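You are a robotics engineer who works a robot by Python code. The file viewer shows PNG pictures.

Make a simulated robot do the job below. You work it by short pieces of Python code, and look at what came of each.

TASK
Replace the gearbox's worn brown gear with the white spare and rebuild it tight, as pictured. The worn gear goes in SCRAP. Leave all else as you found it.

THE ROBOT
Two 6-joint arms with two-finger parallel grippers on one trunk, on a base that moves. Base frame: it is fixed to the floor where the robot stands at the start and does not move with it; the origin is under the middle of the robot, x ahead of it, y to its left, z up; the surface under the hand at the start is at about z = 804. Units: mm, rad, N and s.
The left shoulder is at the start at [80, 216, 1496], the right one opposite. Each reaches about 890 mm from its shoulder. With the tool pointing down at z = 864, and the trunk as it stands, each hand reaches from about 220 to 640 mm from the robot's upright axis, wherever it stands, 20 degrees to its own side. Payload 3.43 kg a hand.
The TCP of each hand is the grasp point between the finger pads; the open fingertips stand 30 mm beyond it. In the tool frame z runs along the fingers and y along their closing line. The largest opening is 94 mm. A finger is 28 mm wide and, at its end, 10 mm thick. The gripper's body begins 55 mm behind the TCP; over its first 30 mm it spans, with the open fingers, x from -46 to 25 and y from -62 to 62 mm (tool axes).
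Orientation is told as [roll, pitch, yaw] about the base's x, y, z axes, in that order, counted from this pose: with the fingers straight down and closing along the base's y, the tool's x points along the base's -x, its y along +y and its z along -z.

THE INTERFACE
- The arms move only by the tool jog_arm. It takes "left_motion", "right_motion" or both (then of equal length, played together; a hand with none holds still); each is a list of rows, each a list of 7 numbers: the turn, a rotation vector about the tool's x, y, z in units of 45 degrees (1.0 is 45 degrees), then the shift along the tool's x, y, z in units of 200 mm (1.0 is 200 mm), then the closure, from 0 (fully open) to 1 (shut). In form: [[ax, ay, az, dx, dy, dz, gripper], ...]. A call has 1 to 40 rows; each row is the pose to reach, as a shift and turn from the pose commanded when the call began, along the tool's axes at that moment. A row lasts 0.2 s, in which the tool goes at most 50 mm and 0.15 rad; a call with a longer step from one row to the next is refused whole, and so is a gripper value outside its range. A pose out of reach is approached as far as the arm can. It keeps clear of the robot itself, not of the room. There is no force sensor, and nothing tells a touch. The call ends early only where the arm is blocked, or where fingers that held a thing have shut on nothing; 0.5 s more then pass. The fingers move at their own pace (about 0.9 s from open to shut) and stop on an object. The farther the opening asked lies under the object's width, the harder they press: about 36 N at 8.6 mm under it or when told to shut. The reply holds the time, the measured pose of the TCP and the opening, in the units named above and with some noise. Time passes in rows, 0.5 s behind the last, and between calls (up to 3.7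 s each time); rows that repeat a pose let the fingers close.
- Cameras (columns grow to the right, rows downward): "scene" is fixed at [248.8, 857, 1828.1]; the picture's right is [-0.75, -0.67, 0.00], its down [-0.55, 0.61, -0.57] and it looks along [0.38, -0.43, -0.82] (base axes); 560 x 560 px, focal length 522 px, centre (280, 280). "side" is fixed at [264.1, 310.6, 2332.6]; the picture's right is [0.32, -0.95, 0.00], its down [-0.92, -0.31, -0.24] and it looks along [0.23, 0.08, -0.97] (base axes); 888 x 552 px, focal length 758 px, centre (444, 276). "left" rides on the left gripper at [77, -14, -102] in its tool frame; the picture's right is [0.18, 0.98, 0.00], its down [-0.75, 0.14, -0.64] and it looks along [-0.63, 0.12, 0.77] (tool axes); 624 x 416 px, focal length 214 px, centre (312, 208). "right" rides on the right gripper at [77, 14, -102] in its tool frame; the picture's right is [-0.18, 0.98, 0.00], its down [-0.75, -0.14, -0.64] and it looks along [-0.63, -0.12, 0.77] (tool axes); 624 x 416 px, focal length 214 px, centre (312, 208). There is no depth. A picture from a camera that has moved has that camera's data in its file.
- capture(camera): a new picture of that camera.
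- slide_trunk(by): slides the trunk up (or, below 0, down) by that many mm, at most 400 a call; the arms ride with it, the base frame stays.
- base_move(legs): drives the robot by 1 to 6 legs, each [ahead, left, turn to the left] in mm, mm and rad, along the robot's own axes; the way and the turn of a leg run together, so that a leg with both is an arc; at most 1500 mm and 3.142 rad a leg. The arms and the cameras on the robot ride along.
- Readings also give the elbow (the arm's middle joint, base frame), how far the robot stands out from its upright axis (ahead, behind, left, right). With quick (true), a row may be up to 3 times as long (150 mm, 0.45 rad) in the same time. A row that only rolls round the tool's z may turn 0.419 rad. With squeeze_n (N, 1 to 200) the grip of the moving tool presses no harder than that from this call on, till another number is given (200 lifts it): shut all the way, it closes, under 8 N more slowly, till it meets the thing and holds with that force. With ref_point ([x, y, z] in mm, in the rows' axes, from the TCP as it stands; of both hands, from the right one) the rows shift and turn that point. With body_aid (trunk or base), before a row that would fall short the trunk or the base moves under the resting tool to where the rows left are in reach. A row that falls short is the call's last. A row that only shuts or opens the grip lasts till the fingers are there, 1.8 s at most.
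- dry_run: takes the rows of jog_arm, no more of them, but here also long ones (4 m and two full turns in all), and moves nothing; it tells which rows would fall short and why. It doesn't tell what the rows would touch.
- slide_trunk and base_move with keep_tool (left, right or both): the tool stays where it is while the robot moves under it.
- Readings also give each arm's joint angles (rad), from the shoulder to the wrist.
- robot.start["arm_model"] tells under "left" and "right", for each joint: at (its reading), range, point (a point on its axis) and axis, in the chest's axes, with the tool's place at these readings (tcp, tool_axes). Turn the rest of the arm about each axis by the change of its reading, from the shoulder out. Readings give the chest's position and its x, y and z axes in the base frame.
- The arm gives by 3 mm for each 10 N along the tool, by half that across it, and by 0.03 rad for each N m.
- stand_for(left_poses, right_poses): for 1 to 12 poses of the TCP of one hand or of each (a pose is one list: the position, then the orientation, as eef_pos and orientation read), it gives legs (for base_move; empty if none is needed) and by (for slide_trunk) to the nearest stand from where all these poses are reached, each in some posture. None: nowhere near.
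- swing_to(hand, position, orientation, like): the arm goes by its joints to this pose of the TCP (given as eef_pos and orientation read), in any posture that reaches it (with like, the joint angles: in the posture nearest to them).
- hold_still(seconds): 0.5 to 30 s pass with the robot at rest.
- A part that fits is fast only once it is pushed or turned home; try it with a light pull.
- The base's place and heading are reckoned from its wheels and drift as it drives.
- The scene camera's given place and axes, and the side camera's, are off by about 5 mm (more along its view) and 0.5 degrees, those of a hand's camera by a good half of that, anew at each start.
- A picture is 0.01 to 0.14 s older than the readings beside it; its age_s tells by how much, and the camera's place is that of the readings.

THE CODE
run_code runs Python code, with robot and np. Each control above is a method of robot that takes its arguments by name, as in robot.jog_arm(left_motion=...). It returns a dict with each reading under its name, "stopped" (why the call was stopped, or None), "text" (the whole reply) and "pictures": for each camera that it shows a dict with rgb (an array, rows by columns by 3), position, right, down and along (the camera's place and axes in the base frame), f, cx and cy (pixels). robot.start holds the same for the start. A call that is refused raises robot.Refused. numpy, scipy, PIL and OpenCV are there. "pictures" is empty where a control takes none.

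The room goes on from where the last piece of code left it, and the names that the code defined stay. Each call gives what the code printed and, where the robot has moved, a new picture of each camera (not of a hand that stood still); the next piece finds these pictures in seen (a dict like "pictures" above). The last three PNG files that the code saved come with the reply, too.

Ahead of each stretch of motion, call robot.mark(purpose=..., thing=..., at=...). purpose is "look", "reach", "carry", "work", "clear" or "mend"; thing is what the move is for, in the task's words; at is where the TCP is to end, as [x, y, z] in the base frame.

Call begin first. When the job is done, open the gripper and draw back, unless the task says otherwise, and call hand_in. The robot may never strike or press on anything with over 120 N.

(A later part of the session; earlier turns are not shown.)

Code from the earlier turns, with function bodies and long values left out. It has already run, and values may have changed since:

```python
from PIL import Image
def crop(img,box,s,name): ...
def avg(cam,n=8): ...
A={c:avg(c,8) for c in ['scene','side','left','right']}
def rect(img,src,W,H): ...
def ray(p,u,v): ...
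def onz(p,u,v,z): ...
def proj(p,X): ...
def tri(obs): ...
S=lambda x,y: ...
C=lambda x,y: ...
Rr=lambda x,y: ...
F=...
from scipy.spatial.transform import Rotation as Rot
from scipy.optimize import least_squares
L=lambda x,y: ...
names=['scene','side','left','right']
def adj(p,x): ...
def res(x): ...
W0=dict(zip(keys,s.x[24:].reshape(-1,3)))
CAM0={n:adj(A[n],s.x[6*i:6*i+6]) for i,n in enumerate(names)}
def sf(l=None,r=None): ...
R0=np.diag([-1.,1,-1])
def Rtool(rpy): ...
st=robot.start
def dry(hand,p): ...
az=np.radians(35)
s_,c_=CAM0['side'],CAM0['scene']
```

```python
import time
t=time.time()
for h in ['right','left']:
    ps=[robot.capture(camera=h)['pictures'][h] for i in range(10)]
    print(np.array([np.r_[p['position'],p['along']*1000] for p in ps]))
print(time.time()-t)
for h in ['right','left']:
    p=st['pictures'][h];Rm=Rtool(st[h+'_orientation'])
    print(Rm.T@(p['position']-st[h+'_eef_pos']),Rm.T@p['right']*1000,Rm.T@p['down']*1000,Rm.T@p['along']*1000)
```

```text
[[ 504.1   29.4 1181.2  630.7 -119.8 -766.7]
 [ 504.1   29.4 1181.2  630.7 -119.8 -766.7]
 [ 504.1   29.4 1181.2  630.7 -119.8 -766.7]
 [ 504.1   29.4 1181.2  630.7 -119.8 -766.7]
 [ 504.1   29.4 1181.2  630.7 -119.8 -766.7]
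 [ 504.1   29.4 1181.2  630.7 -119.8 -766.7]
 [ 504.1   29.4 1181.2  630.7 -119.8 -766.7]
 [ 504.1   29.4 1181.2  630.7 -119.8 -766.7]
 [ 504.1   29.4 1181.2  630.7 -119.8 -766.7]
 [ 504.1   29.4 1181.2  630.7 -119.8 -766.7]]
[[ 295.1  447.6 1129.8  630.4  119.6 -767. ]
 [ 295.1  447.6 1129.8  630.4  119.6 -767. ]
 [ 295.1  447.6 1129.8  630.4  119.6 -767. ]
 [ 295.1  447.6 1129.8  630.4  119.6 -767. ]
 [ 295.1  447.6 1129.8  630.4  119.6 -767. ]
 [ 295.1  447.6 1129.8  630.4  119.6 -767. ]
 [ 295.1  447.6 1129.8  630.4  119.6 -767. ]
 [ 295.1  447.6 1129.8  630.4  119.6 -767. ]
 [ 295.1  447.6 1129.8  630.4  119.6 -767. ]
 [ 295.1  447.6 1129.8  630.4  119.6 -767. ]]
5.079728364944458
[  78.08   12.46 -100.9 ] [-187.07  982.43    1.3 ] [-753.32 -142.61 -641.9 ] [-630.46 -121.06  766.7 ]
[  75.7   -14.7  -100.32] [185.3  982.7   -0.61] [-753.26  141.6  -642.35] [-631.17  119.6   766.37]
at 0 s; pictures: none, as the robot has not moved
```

```python
LOG=[]
cmd={'left':np.array([370.6,462.3,1030.0,0.0,94.]),'right':np.array([581.5,16.3,1080.5,0.0,94.])} # x y z yaw opening
last={'r':robot.start}
def rows_for(h,pts):
    c=cmd[h];Rm=Rtool([0,0,c[3]]);out=[]
    for p in pts:
        d=Rm.T@(p[:3]-c[:3])/200
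        out.append([0.,0.,float(-(p[3]-c[3])/(np.pi/4)),*map(float,d),float(np.clip(1-p[4]/94.,0,1))])
    return out
def show(r,hs=('left','right')):
    for h in hs:
        print(f"t={r['time']} {h} cmd",cmd[h],'pos',r[h+'_eef_pos'],'err',np.array(r[h+'_eef_pos'])-cmd[h][:3],'ori',r[h+'_orientation'],'w',r[h+'_gripper_width'],'q7',r[h+'_joint angles'][-1],'stop',r['stopped'])
def play(quiet=False,**kw):
    hs=[h for h in ('left','right') if h in kw]
    pts={h:[np.array(p,float) for p in kw.pop(h)] for h in hs}
    n=max(len(v) for v in pts.values())
    for h in hs: pts[h]+= [pts[h][-1]]*(n-len(pts[h]))
    r=robot.jog_arm(**{h+'_motion':rows_for(h,pts[h]) for h in hs},**kw)
    for h in hs: cmd[h]=pts[h][-1].copy()
    last['r']=r; LOG.append(({h:cmd[h].copy() for h in cmd},r))
    if not quiet or r['stopped']: show(r,hs)
    if r['stopped']: print(r['text']); raise RuntimeError('stopped')
    return r
def path(h,wps,v=42.,w=0.14,acc=14.,rad=15.,start=None,vend=None):
    # flowing path through waypoints [x,y,z,yaw,opening] (None keeps the value), corners rounded
    Pn=[np.array(cmd[h] if start is None else start,float)]
    for q in wps:
        q=list(q)+[None]*(5-len(q)); Pn.append(np.array([Pn[-1][i] if q[i] is None else q[i] for i in range(5)],float))
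    ln=lambda a,b:max(np.linalg.norm(b[:3]-a[:3]),abs(b[3]-a[3])*v/w,1e-6)
    D=[Pn[0]]
    for i in range(1,len(Pn)-1):
        a,b,c=Pn[i-1:i+2]; la,lc=ln(a,b),ln(b,c); rr=min(rad,la/2,lc/2)
        p0=b+(a-b)*rr/la; p2=b+(c-b)*rr/lc
        for t in np.linspace(0,1,9): D.append((1-t)**2*p0+2*t*(1-t)*b+t*t*p2)
    D.append(Pn[-1]); D=np.array(D)
    s=np.r_[0,np.cumsum([ln(a,b) for a,b in zip(D[:-1],D[1:])])]
    ve=acc if vend is None else vend
    for n in range(1,200):
        k=np.arange(n); stp=np.minimum(np.minimum(acc*(k+1),ve+acc*(n-1-k)),v)
        if stp.sum()>=s[-1]: break
    ss=np.cumsum(stp)*s[-1]/stp.sum()
    return [np.array([np.interp(x,s,D[:,j]) for j in range(5)]) for x in ss]
robot.mark(purpose='reach',thing='gearbox knob',at=[547,287,1005])
r=play(right=path('right',[[500,60,1030,None,80],[382,117,1005,None,60]]))
r=robot.base_move(legs=[[165,170,0]])
print(r['text']); last['r']=r
```

```text
t=2.3 right cmd [ 382.  117. 1005.    0.   60.] pos [382.3, 116.1, 1004.8] err [ 0.3 -0.9 -0.2] ori [0.002, 0.0, 0.0] w 58.9 q7 0.833 stop None
time: 4.5
left_eef_pos: [533.3, 632.2, 1030.9]
left_orientation: [0.002, -0.001, 0.002]
left_gripper_width: 93.9
left_joint angles: [0.703, 0.11, 0.0, 1.88, 0.0, -1.99, -0.703]
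left_elbow: [300.9, 435.0, 1139.0]
right_eef_pos: [546.8, 285.9, 1004.9]
right_orientation: [0.002, -0.001, 0.002]
right_gripper_width: 58.9
right_joint angles: [-0.831, 0.274, 0.0, 1.578, 0.0, -1.85, 0.833]
right_elbow: [335.6, 53.1, 1156.8]
trunk travel left (down, up): [-827.0, 13.0]
robot x, y, heading: [167.1, 168.3, 0.001]
stands out: [435.0, 399.0, 523.0, 366.0]
chest position: [162.6, 168.4, 1495.5]
chest axes: [[1.0, 0.002, 0.0014], [-0.002, 1.0, 0.0014], [-0.0014, -0.0014, 1.0]]
at 5 s; pictures: scene, right, left, side
```

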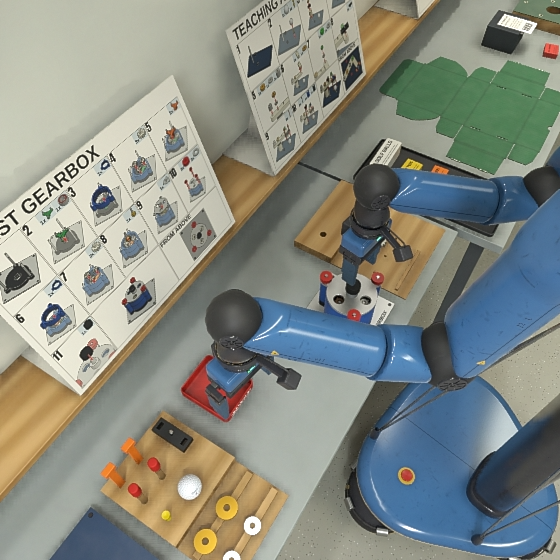

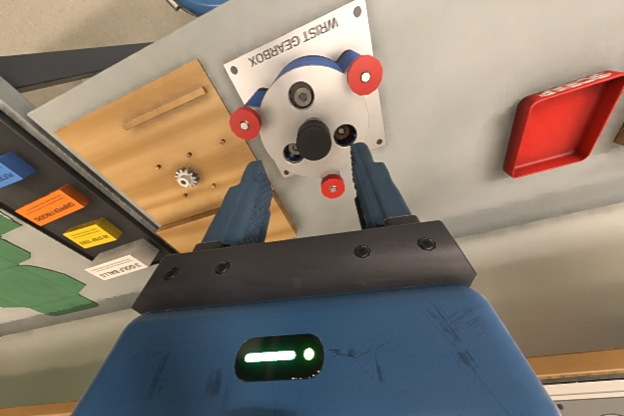

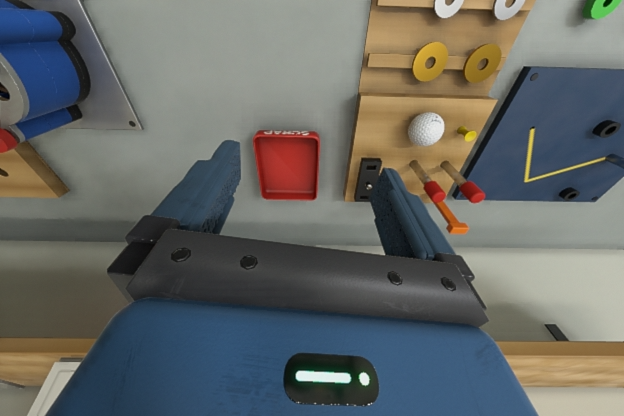

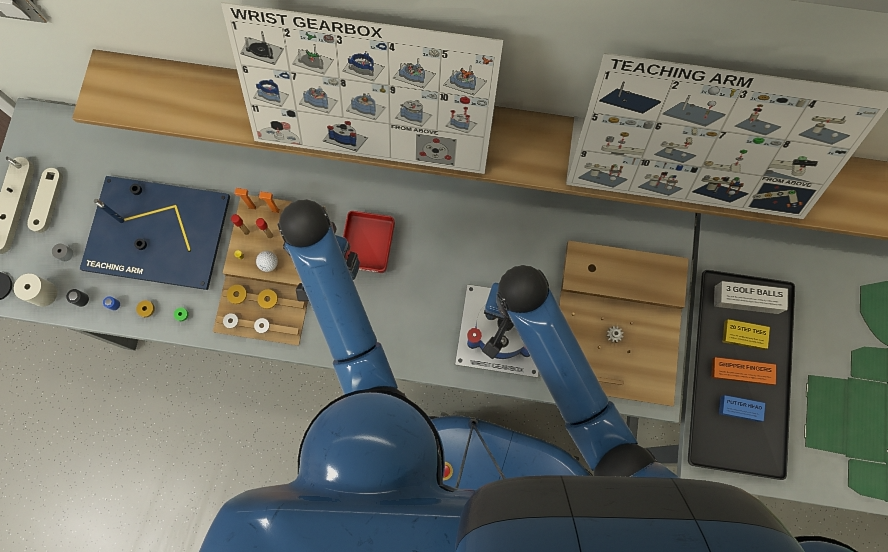

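```python
CT={'right':np.array([77.,14,-102]),'left':np.array([77.,-14,-102])}
CR={'right':np.array([[-.1852,.9827,0],[-.7536,-.1420,-.6418],[-.6307,-.1189,.7669]]).T,'left':np.array([[.1852,.9827,0],[-.7536,.1420,-.6418],[-.6307,.1189,.7669]]).T}
def tcp_of(p,h):
    Rc=np.stack([p['right'],p['down'],p['along']],1); Rt=Rc@CR[h].T
    return p['position']-Rt@CT[h], Rot.from_matrix(Rt@R0).as_euler('xyz')
V={}
def snap(name,h,n=10):
    q=avg(h,n); q.pop('r'); q['hand']=h
    if h in cmd: q['cmd']=cmd[h].copy(); q['read']=(np.array(last['r'][h+'_eef_pos']),np.array(last['r'][h+'_orientation']),last['r'][h+'_gripper_width'])
    V[name]=q
    if h in cmd:
        t,e=tcp_of(q,h); print(name,'cam-tcp',t,'mrad',e*1000,'cmd',cmd[h])
    return q
snap('r1','right',16);snap('l1','left',10)
print(tcp_of(seen['right'],'right'),tcp_of(seen['left'],'left'))
print([ (k,tcp_of(v,k)) for k,v in r['pictures'].items() if k in cmd])
print([ (k,tcp_of(v,k)) for k,v in LOG[0][1]['pictures'].items() if k in cmd])
crop(V['r1']['rgb'],(210,0,410,210),6,'a.png')
crop(V['r1']['rgb'],(50,50,300,270),5,'b.png')
```

```text
r1 cam-tcp [ 546.46  287.68 1004.54] mrad [ 1.78 -2.23  2.53] cmd [ 382.  117. 1005.    0.   60.]
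l1 cam-tcp [ 533.49  630.75 1030.38] mrad [ 1.17 -2.06  1.62] cmd [ 370.6  462.3 1030.     0.    94. ]
(array([ 546.46,  287.68, 1004.54]), array([ 0., -0.,  0.])) (array([ 533.49,  630.75, 1030.38]), array([ 0., -0.,  0.]))
[]
[]
at 5 s; pictures: a.png, b.png
```

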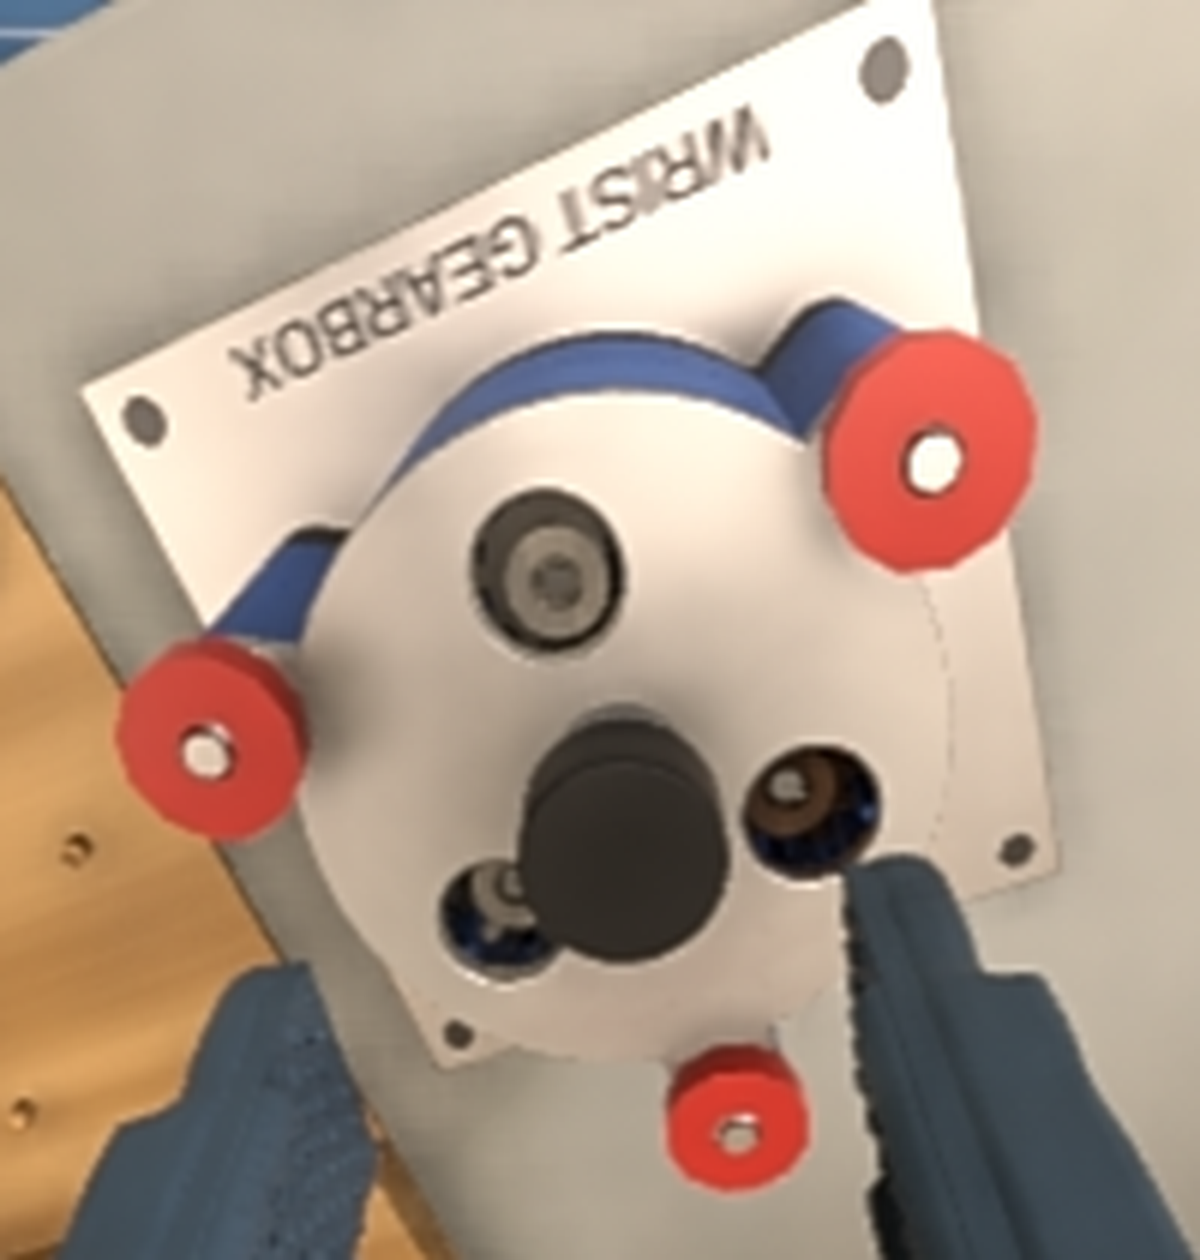

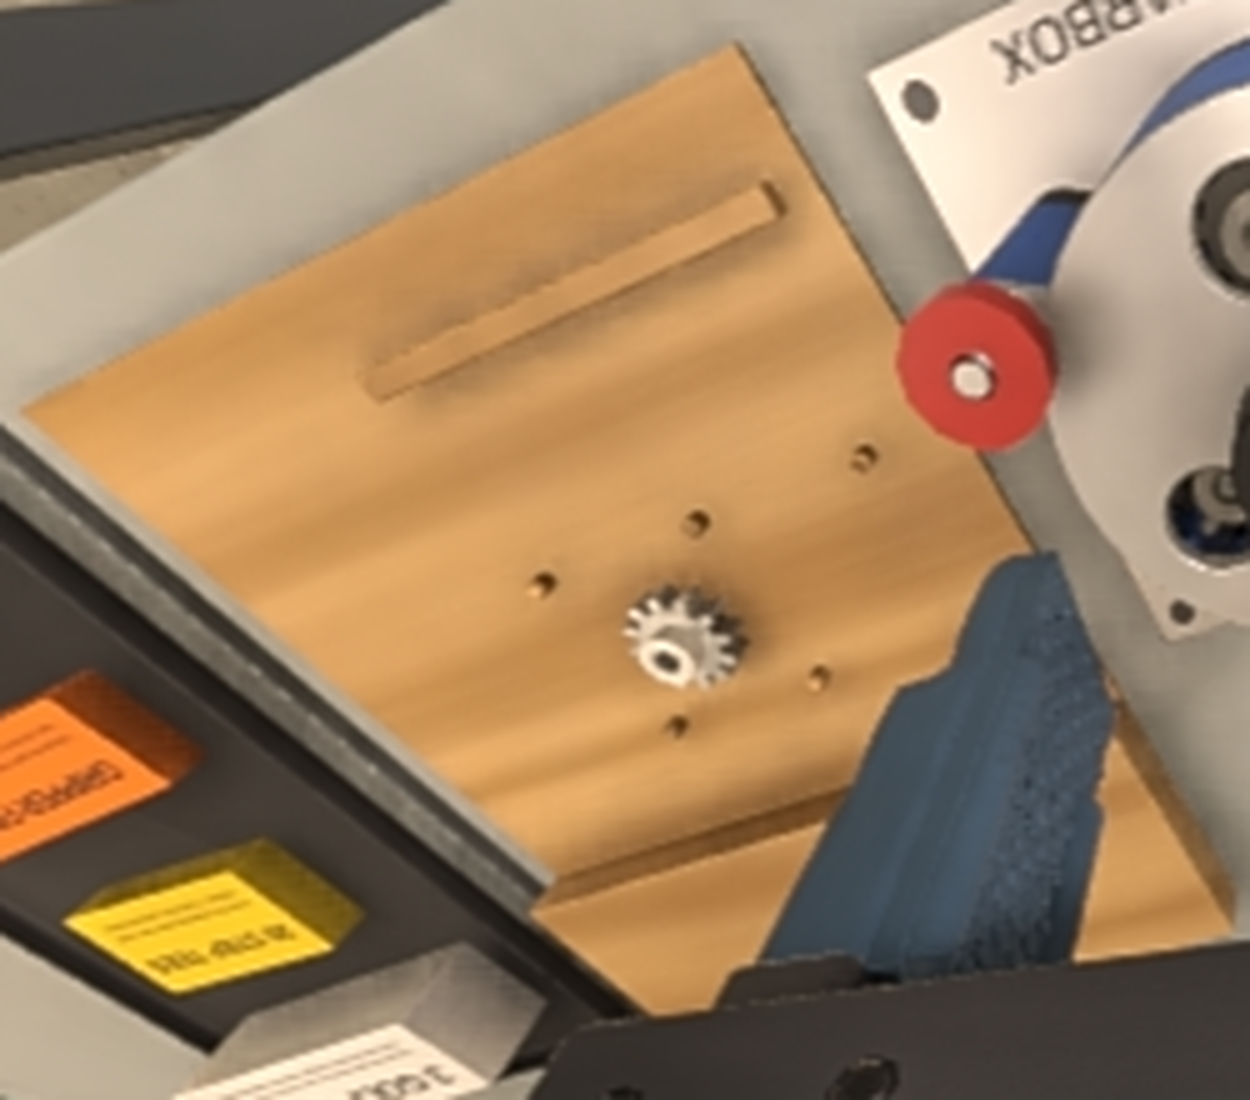

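```python
cmd['right']=np.array([546.6,286.7,1004.8,0.002,60.]);cmd['left']=np.array([533.5,631.8,1030.5,0.002,94.])
V['r1']['cmd']=cmd['right'].copy();V['l1']['cmd']=cmd['left'].copy()
from PIL import ImageDraw
def toolcam(h,x=np.zeros(6)):
    p=dict(position=CT[h],right=CR[h][:,0],down=CR[h][:,1],along=CR[h][:,2],f=214.1,cx=312.,cy=208.)
    return adj(p,x)
def view(img,box,s,name=None,pts=(),lines=(),gamma=1.0,grid=0):
    if gamma!=1: img=(255*(img/255.)**gamma).astype(np.uint8)
    im=Image.fromarray(img).crop(box); im=im.resize((int(im.width*s),int(im.height*s)),Image.BICUBIC)
    d=ImageDraw.Draw(im); T=lambda q:((q[0]-box[0])*s,(q[1]-box[1])*s)
    for q in pts:
        x,y=T(q); d.line([x-5,y,x+5,y],fill=(0,255,0)); d.line([x,y-5,x,y+5],fill=(0,255,0))
    for l in lines: d.line([T(q) for q in l],fill=(0,255,0))
    if name: im.save(name)
    return im
def finger_lines(c,w):
    return [proj(c,np.array([[14,s*w/2,-20],[14,s*w/2,30],[-14,s*w/2,30],[-14,s*w/2,-20]])) for s in (1,-1)]
view(V['r1']['rgb'],(190,125,430,260),6,'a.png',lines=finger_lines(toolcam('right'),58.9),gamma=.6)
view(V['l1']['rgb'],(150,125,470,270),5,'b.png',lines=finger_lines(toolcam('left'),93.9),gamma=.6)
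```

```text
at 5 s; pictures: a.png, b.png
```

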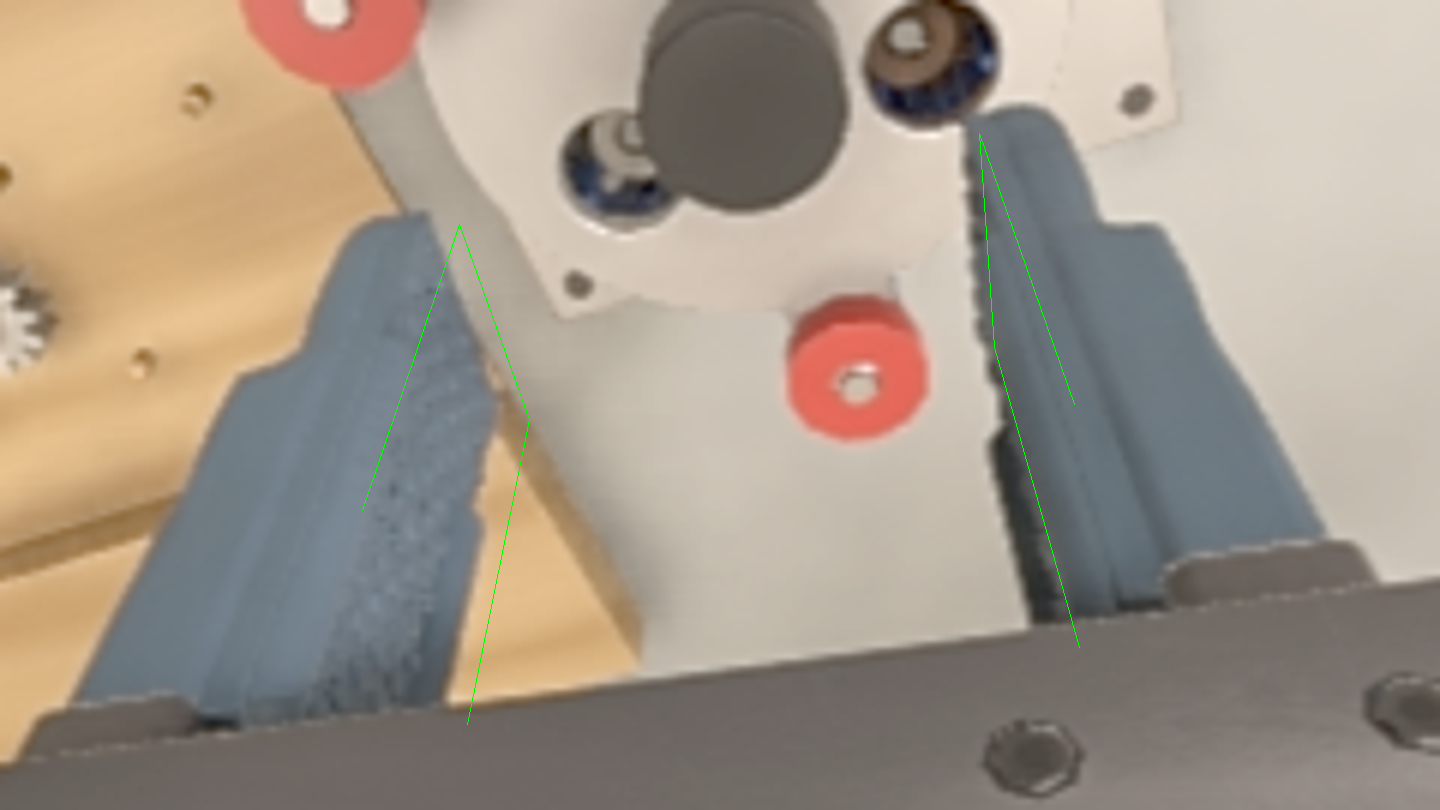

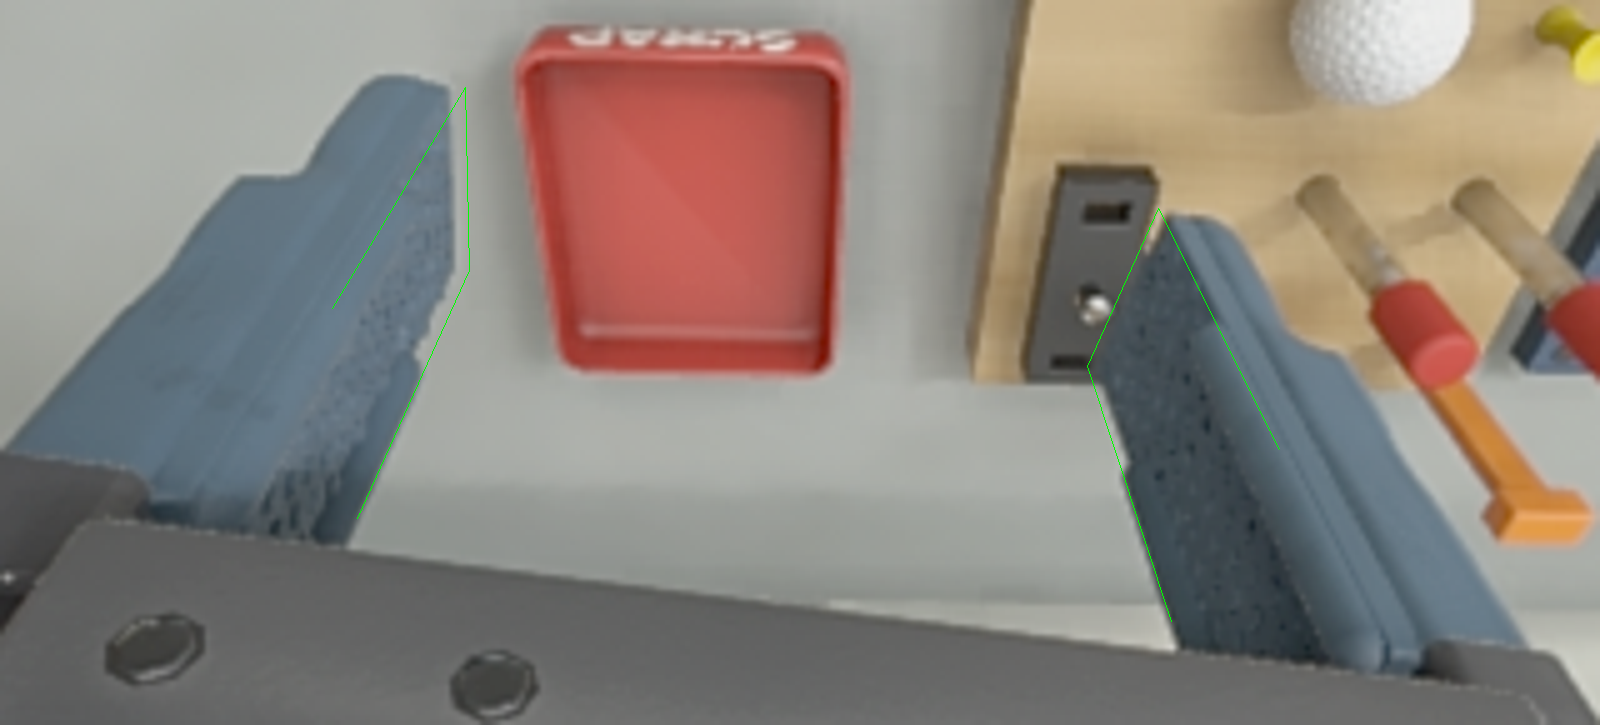

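```python
def sheet(items,name,cols=4,s=14,hw=14,gamma=.6):
    ims=[]
    for img,(u,v) in items:
        u,v=int(u),int(v); im=view(img,(u-hw,v-hw,u+hw,v+hw),s,gamma=gamma,pts=[(u,v)]); ImageDraw.Draw(im).text((3,3),f'{u},{v}',fill=(255,255,0)); ims.append(im)
    w=ims[0].width; o=Image.new('RGB',(w*cols,w*((len(ims)+cols-1)//cols)))
    for i,im in enumerate(ims): o.paste(im,(w*(i%cols),w*(i//cols)))
    o.save(name)
r1,l1=V['r1']['rgb'],V['l1']['rgb']
sheet([(r1,p) for p in [(172,274),(222,268),(362,251),(427,243)]]+[(l1,p) for p in [(181,255),(249,262),(395,278),(449,283)]],'a.png',s=14,hw=14,gamma=.5)
sheet([(r1,p) for p in [(261,160),(273,192),(351,145)]]+[(A['right']['rgb'],p) for p in [(236,164),(251,195),(378,140)]]+[(l1,p) for p in [(240,143),(241,178),(383,168),(368,199)]]+[(A['left']['rgb'],p) for p in [(383,168),(370,199)]],'b.png',s=14,hw=14,gamma=.7)
```

```text
at 5 s; pictures: a.png, b.png
```

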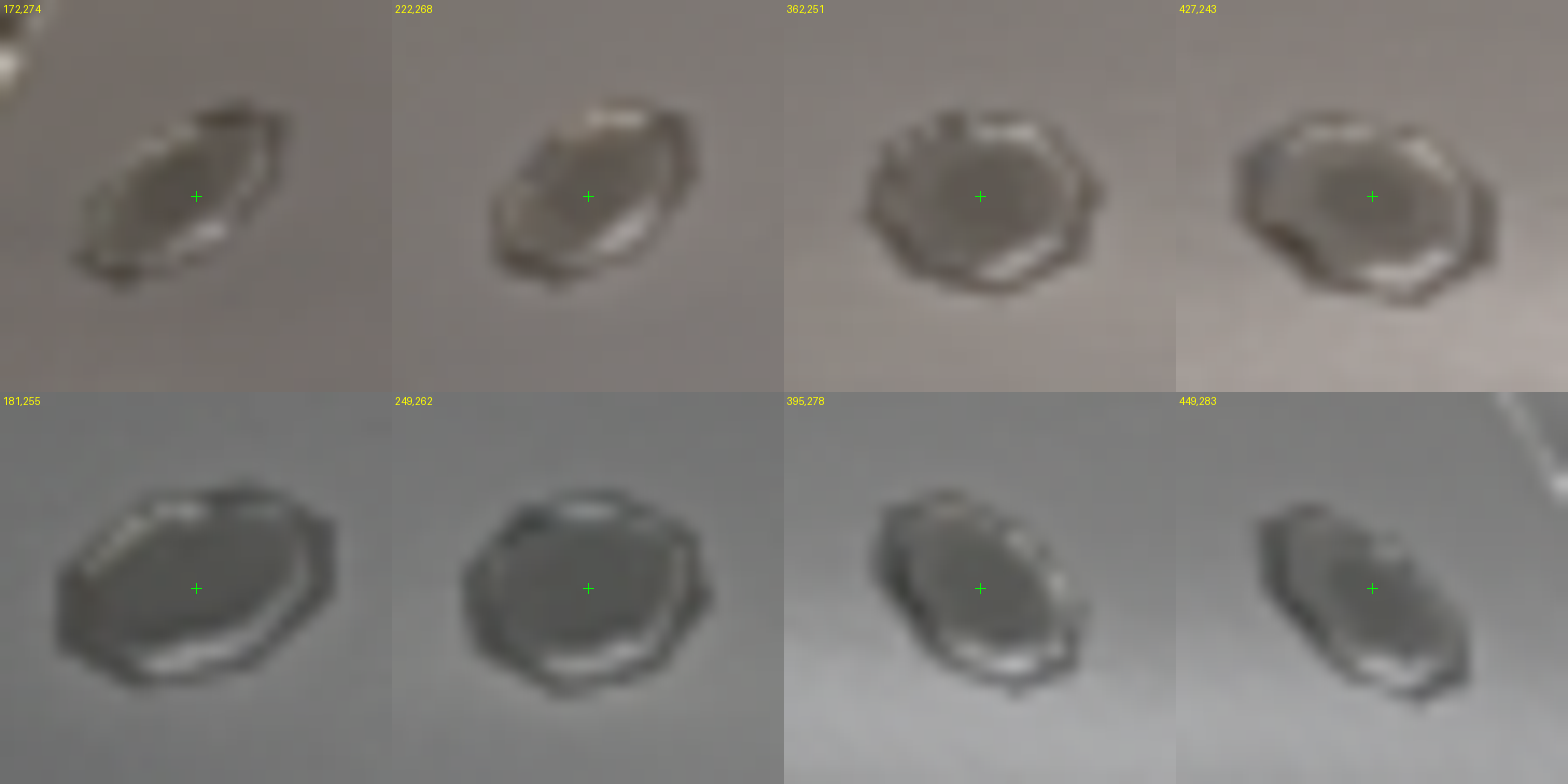

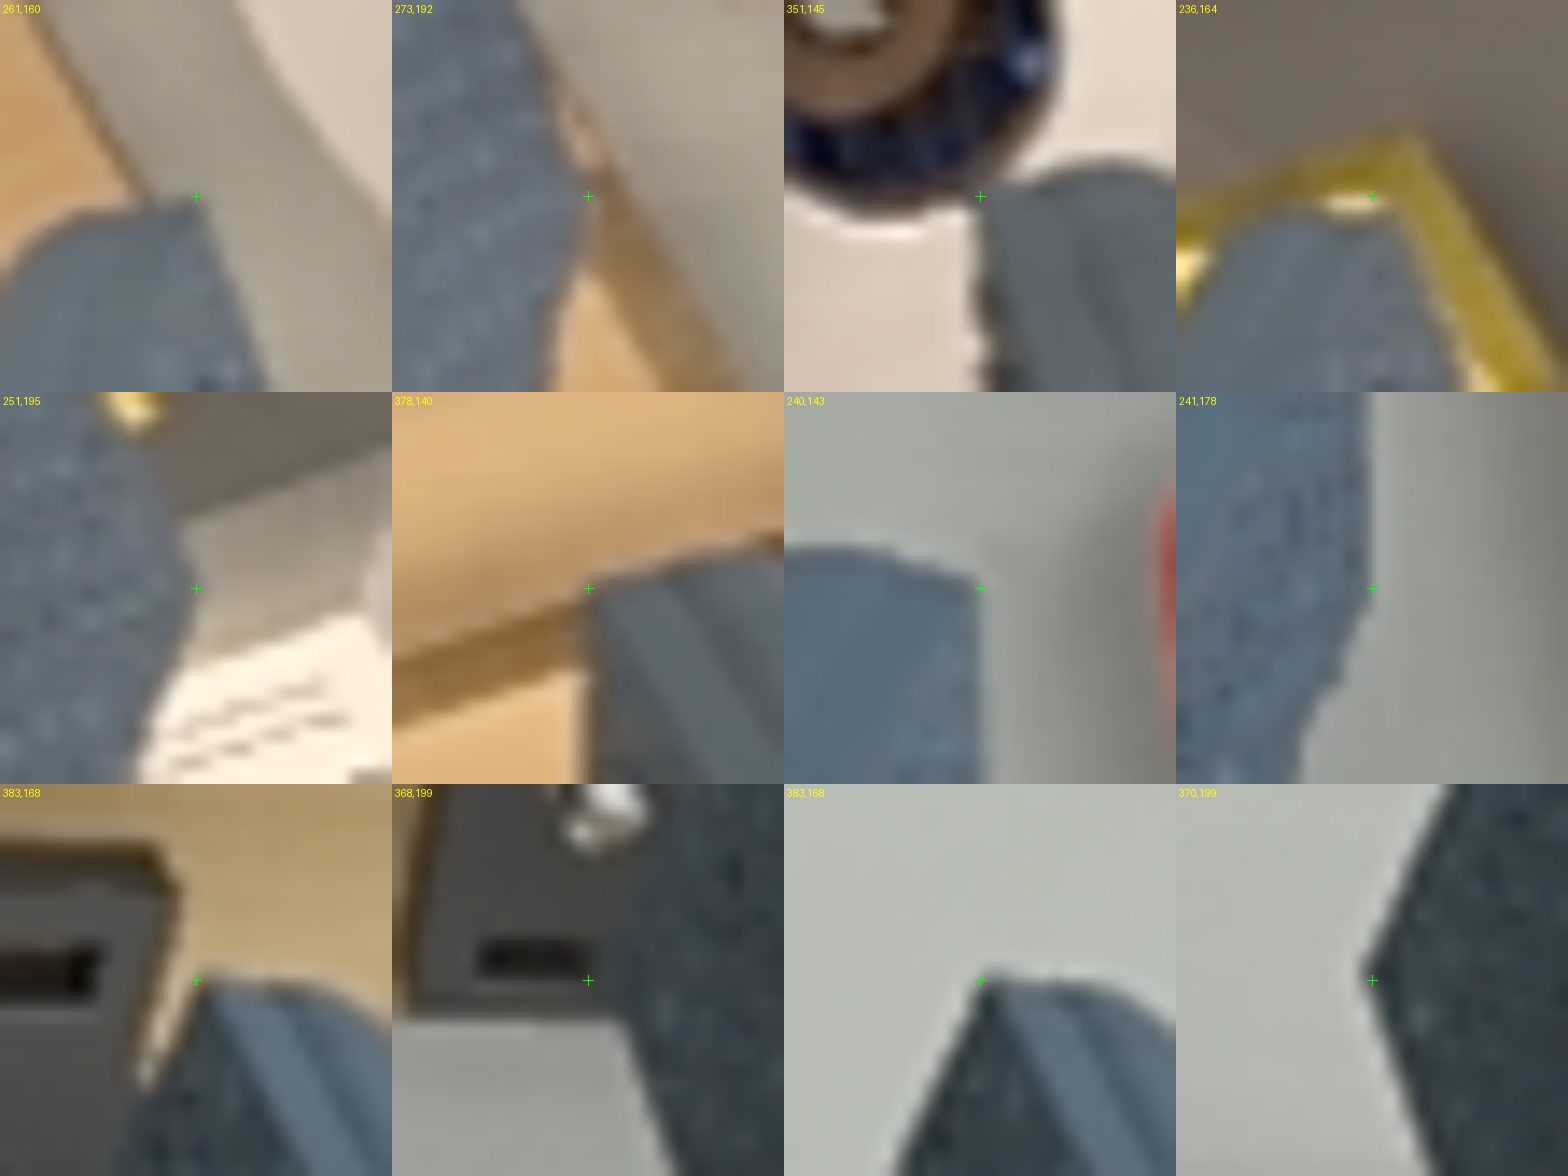

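```python
for n in names:
    q=dict(A[n]); q.pop('r',None); q['hand']=n; q['pre']=True; V[n+'0']=q
V['right0']['cmd']=np.array([581.5,16.3,1080.3,0,94]);V['left0']['cmd']=np.array([370.8,462.2,1029.5,0,94])
OBS={}
def add(k,vn,u,v,sd=0.35): OBS[(k,vn)]=(u,v,sd)
for k,o in F.items():
    for p,u,v in o:
        n=[n for n in names if A[n] is p][0]; add(k,n+'0',u,v,0.4)
for k,(x,y) in dict(nutL=(933,463),nutR=(207,753),nutFar=(738,1137),knob=(627,868),pl2=(556,583),brown=(788,786),screwNL=(883,69),screwNR=(144,421),screwFL=(1016,850),screwFR=(458,1035)).items(): add(k,'r1',210+x/6,y/6)
for k,(x,y) in dict(spare=(667,660),peg4=(860,461),peg5=(693,525),peg6=(538,587),peg2=(816,681),peg3=(675,728)).items(): add(k,'r1',50+x/5,50+y/5,0.4)
TOBS=[('right','s',-2,(171.0,274.0)),('right','s',-1,(222.4,267.9)),('right','s',1,(362.2,251.5)),('right','s',2,(426.6,244.0)),
('left','s',-2,(181.0,254.9)),('left','s',-1,(248.8,262.3)),('left','s',1,(394.8,278.3)),('left','s',2,(448.5,284.0)),
('right','f',(1,-58.9),(261.1,160.2)),('right','f',(-1,-58.9),(273.5,192.7)),('right','f',(1,58.9),(350.5,144.8)),
('right','f',(1,-93.9),(237.0,164.8)),('right','f',(-1,-93.9),(251.3,195.5)),('right','f',(1,93.9),(377.8,140.0)),
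('left','f',(1,-93.9),(239.9,142.6)),('left','f',(-1,-93.9),(241,178.2)),('left','f',(1,93.9),(383.2,167.6)),('left','f',(-1,93.9),(369.2,198.3))]
def handpose(c): return np.array(c[:3],float),Rtool([0,0,c[3]])
def camfor(vn,par):
    q=V[vn];h=q['hand']
    if h in cmd:
        t=toolcam(h,par['m_'+h]); p,Rm=handpose(q['cmd'])
        e=par.get('e_'+vn,np.zeros(6)); Rm=Rot.from_rotvec(e[3:]).as_matrix()@Rm; p=p+e[:3]
        if not q.get('pre'):
            Rm=Rot.from_rotvec(par['tilt_'+h]).as_matrix()@Rm
            if h=='left': p=p+par['loff']
        c=dict(position=p+Rm@t['position'],right=Rm@t['right'],down=Rm@t['down'],along=Rm@t['along'],f=t['f'],cx=t['cx'],cy=t['cy'])
    else: c=adj({k:q[k] for k in ('position','right','down','along','f','cx','cy')},par['m_'+h])
    if q.get('pre') or h not in cmd:
        o=par['odo'];Rz=Rot.from_rotvec([0,0,o[2]]).as_matrix();b=np.array([165,170,0.])
        c['position']=Rz@(c['position']-b)+b+[o[0],o[1],0]
        for k in ('right','down','along'): c[k]=Rz@c[k]
    c['rgb']=q['rgb']
    return c
PAR={'m_'+n:np.zeros(6) for n in names}
PAR.update(odo=np.zeros(3),loff=np.zeros(3),tilt_left=np.zeros(3),tilt_right=np.zeros(3),scr=np.array([20.,22,42,-67]),fin=np.array([14.,0,30]))
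for k in W0: PAR['p_'+k]=W0[k].copy()
EXTRA=[lambda p:[(p['p_nutL'][2]-p['p_nutR'][2])/.1,(p['p_nutL'][2]-p['p_nutFar'][2])/.1],
 lambda p:[(p['p_screwNL'][2]-p['p_screw'+k][2])/.1 for k in ('NR','FL','FR')],
 lambda p:list(((p['p_nutL']+p['p_nutR']+p['p_nutFar'])/3-sum(p['p_screw'+k] for k in ('NL','NR','FL','FR'))/4)[:2]/3),
 lambda p:list(((p['p_nutL']+p['p_nutR']+p['p_nutFar'])/3-p['p_knob'])[:2]/.3),
 lambda p:[(np.linalg.norm(p['p_nutL']-p['p_nutR'])-np.linalg.norm(p['p_nutFar']-p['p_nut'+k]))/.1 for k in 'LR']]
def BA(verbose=True):
    vs=sorted({vn for k,vn in OBS})
    for vn in vs:
        if V[vn]['hand'] in cmd: PAR.setdefault('e_'+vn,np.zeros(6))
    ks=list(PAR); sl=np.cumsum([0]+[len(PAR[k]) for k in ks])
    un=lambda x:{k:x[sl[i]:sl[i+1]] for i,k in enumerate(ks)}
    def res(x,rep=False):
        p=un(x);r=[]
        for n in names: r+=list(p['m_'+n]/([1.8,1.8,2.5,.004,.004,.004] if n in cmd else [3,3,6,.005,.005,.005]))
        r+=list(p['odo']/[2,2,.004])+list(p['loff']/1.)+list(p['tilt_left']/.002)+list(p['tilt_right']/.002)+list((p['fin']-[14,0,30])/[1,1,.5])
        for k in ks:
            if k[:2]=='e_': r+=list(p[k]/[.35,.35,.35,.001,.001,.002])
        cams={vn:camfor(vn,p) for vn in vs}
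        for (k,vn),(u,v,sd) in OBS.items():
            e=(proj(cams[vn],p['p_'+k])-[u,v]); r+=list(e/sd)
            if rep and np.abs(e).max()>2.5*sd: print('  big',k,vn,e)
        tc={h:toolcam(h,p['m_'+h]) for h in cmd}
        for h,t,a,uv in TOBS:
            if t=='s': X=[p['scr'][0],np.sign(a)*p['scr'][abs(a)],p['scr'][3]]
            else: X=[a[0]*p['fin'][0],a[1]/2+np.sign(a[1])*p['fin'][1],p['fin'][2]]
            e=proj(tc[h],X)-uv; r+=list(e/.35)
            if rep and np.abs(e).max()>.8: print('  tool',h,t,a,e)
        for f in EXTRA: r+=f(p)
        return np.array(r)
    s=least_squares(res,np.concatenate([PAR[k] for k in ks]),loss='soft_l1',f_scale=2,x_scale='jac',max_nfev=15)
    PAR.update({k:v.copy() for k,v in un(s.x).items()}); res(s.x,True)
    sd=un(np.sqrt(np.diag(np.linalg.pinv(s.jac.T@s.jac))))
    print('cost',s.cost,len(s.fun),len(s.x))
    if verbose:
        for k in ks:
            sc=np.array([1,1,1,1e3,1e3,1e3]) if len(PAR[k])==6 else (1e3 if k[:4]=='tilt' else 1)
            if verbose is True or any(k.startswith(v) for v in verbose): print(k,PAR[k]*sc,'+-',sd[k]*sc)
t=time.time();BA();print(time.time()-t)
```

```text
cost 41.24133663045099 242 118
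m_scene [-0.48 -1.54  2.83  1.38  1.37  3.2 ] +- [2.35 2.44 3.68 2.18 2.06 3.05]
m_side [-3.77 -1.11 -3.84  0.58 -2.76  0.97] +- [3.09 2.68 3.61 1.9  2.1  2.27]
m_left [ 0.01 -1.44  2.54 -1.6   2.13 -0.17] +- [0.22 0.64 1.19 2.36 1.5  1.21]
m_right [ 3.02  1.01 -0.14 -1.15 -0.39 -0.38] +- [0.26 0.65 1.21 2.32 1.73 1.27]
odo [ 0.07 -0.88 -0.  ] +- [0.83 1.5  0.  ]
loff [ 0. -0.  0.] +- [1. 1. 1.]
tilt_left [ 0. -0. -0.] +- [2. 2. 2.]
tilt_right [ 0.59  0.17 -0.39] +- [1.73 1.73 1.85]
scr [ 23.93  21.85  39.81 -62.98] +- [0.53 0.27 0.48 1.07]
fin [13.67  1.18 31.35] +- [0.15 0.35 0.94]
p_nutFar [610.69 298.97 909.65] +- [1.01 1.51 1.42]
p_nutR [525.26 228.59 909.67] +- [0.9  1.46 1.41]
p_nutL [507.06 337.76 909.65] +- [0.89 1.45 1.42]
p_knob [547.7  288.79 927.25] +- [0.92 1.47 1.45]
p_spare [615.    68.26 823.3 ] +- [1.19 1.63 1.74]
p_screwFR [638.47 227.48 804.72] +- [1.16 1.59 1.63]
p_screwFL [613.54 375.02 804.73] +- [1.19 1.56 1.63]
p_screwNL [465.57 350.34 804.73] +- [0.99 1.49 1.63]
p_hole [730.47 151.47 821.91] +- [1.66 1.97 3.14]
p_peg1 [629.59 159.82 806.65] +- [1.22 1.62 2.09]
p_peg2 [639.6  100.56 806.83] +- [1.24 1.64 1.94]
p_peg3 [649.42  41.77 806.7 ] +- [1.32 1.71 2.01]
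p_brown [558.12 316.64 880.03] +- [1.13 1.5  2.18]
p_pl2 [518.19 283.28 881.34] +- [1.01 1.48 2.51]
p_pl3 [566.57 264.43 881.36] +- [1.03 1.66 1.86]
p_screwNR [490.8  202.58 804.73] +- [0.99 1.51 1.63]
p_peg4 [570.49 150.07 807.36] +- [1.09 1.54 1.69]
p_peg5 [580.38  91.08 806.62] +- [1.14 1.58 1.74]
p_peg6 [590.4   31.34 807.26] +- [1.22 1.65 1.79]
e_left0 [-0.03  0.06  0.01 -0.23  0.27  0.38] +- [0.34 0.34 0.34 0.97 0.98 1.64]
e_r1 [-0.59 -1.96 -0.2   0.14  0.04 -0.39] +- [0.51 1.44 0.35 0.97 0.97 1.85]
e_right0 [-0.01 -0.13 -0.14 -0.41 -0.25  2.2 ] +- [0.34 0.35 0.35 0.99 0.98 1.86]
1.73805832862854
at 5 s; pictures: none, as the robot has not moved
```

```python
_ls=least_squares
def least_squares(f,x0,**kw):
    if kw.get('f_scale')==2: return _ls(f,x0,method='lm',max_nfev=20*len(x0))
    return _ls(f,x0,**kw)
BA()
def circ(c,r,n=48):
    a=np.linspace(0,2*np.pi,n+1); return np.c_[c[0]+r*np.cos(a),c[1]+r*np.sin(a),np.full(n+1,c[2])]
K=PAR['p_knob']
def model_lines(c):
    Ls=[circ(K,16),circ(K-[0,0,16],16),circ([K[0],K[1],K[2]-35],13),circ([K[0],K[1],K[2]-35],55)]
    for n in ('nutL','nutR','nutFar'):
        N=PAR['p_'+n]; Ls+=[circ(N-[0,0,2],14),circ(N-[0,0,12],14)]
    return [proj(c,l) for l in Ls]
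c=camfor('right0',PAR); view(c['rgb'],(470,0,624,115),10,'a.png',lines=model_lines(c),gamma=.8)
c=camfor('left0',PAR); view(c['rgb'],(95,160,175,230),16,'b.png',lines=model_lines(c),gamma=.8)
c=camfor('l1',PAR); view(c['rgb'],(0,60,100,170),10,'c.png',lines=model_lines(c),gamma=.8)
```

```text
cost 23.577396549542453 242 118
m_scene [-0.95 -2.29  4.27  1.6   1.66  3.2 ] +- [2.3  2.33 3.54 2.08 2.02 2.91]
m_side [-2.97 -1.07 -2.15  1.07 -3.    1.08] +- [2.56 2.61 3.4  1.85 1.77 2.18]
m_left [ 0.27 -0.82  2.4  -2.47  0.87 -0.51] +- [0.21 0.45 1.05 2.26 1.44 1.18]
m_right [ 2.47  1.62 -0.1  -1.89  2.5   0.04] +- [0.25 0.46 1.07 2.23 1.64 1.2 ]
odo [1.02 0.46 0.  ] +- [0.74 1.05 0.  ]
loff [-0. -0.  0.] +- [1. 1. 1.]
tilt_left [-0.  0.  0.] +- [2. 2. 2.]
tilt_right [ 0.44 -0.92 -0.16] +- [1.69 1.71 1.82]
scr [ 24.54  21.43  39.07 -64.22] +- [0.51 0.25 0.44 0.83]
fin [13.57  0.91 30.  ] +- [0.13 0.31 0.48]
p_nutFar [611.7  301.15 911.02] +- [0.87 0.5  1.22]
p_nutR [526.64 230.77 911.01] +- [0.76 0.51 1.21]
p_nutL [508.25 339.61 911.01] +- [0.75 0.48 1.21]
p_knob [548.83 290.8  928.56] +- [0.78 0.46 1.25]
p_spare [616.64  71.   824.67] +- [1.07 0.83 1.56]
p_screwFR [639.8  230.02 806.06] +- [1.03 0.69 1.43]
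p_screwFL [614.7  377.2  806.06] +- [1.05 0.65 1.43]
p_screwNL [467.04 352.18 806.06] +- [0.85 0.63 1.43]
p_hole [731.68 154.3  823.4 ] +- [1.56 1.29 3.01]
p_peg1 [631.01 162.42 808.18] +- [1.09 0.77 1.9 ]
p_peg2 [641.16 103.31 808.18] +- [1.11 0.82 1.76]
p_peg3 [651.1   44.64 808.01] +- [1.19 0.94 1.83]
p_brown [559.44 318.62 880.93] +- [1.01 0.54 2.03]
p_pl2 [519.54 285.23 882.36] +- [0.89 0.57 2.38]
p_pl3 [567.82 266.7  882.66] +- [0.9 0.9 1.7]
p_screwNR [492.46 204.85 806.06] +- [0.86 0.67 1.43]
p_peg4 [572.08 152.58 808.69] +- [0.95 0.68 1.5 ]
p_peg5 [582.05  93.7  807.97] +- [1.01 0.76 1.55]
p_peg6 [592.18  34.13 808.66] +- [1.09 0.88 1.61]
e_left0 [ 0.04  0.03  0.05 -0.01  0.16  1.07] +- [0.34 0.34 0.34 0.95 0.96 1.61]
e_r1 [-0.03 -0.01  0.07  0.11 -0.23 -0.16] +- [0.35 0.35 0.33 0.96 0.97 1.82]
e_right0 [-0.04 -0.04 -0.14 -0.29 -0.1   1.37] +- [0.34 0.34 0.33 0.96 0.97 1.62]
at 5 s; pictures: a.png, b.png, c.png
```

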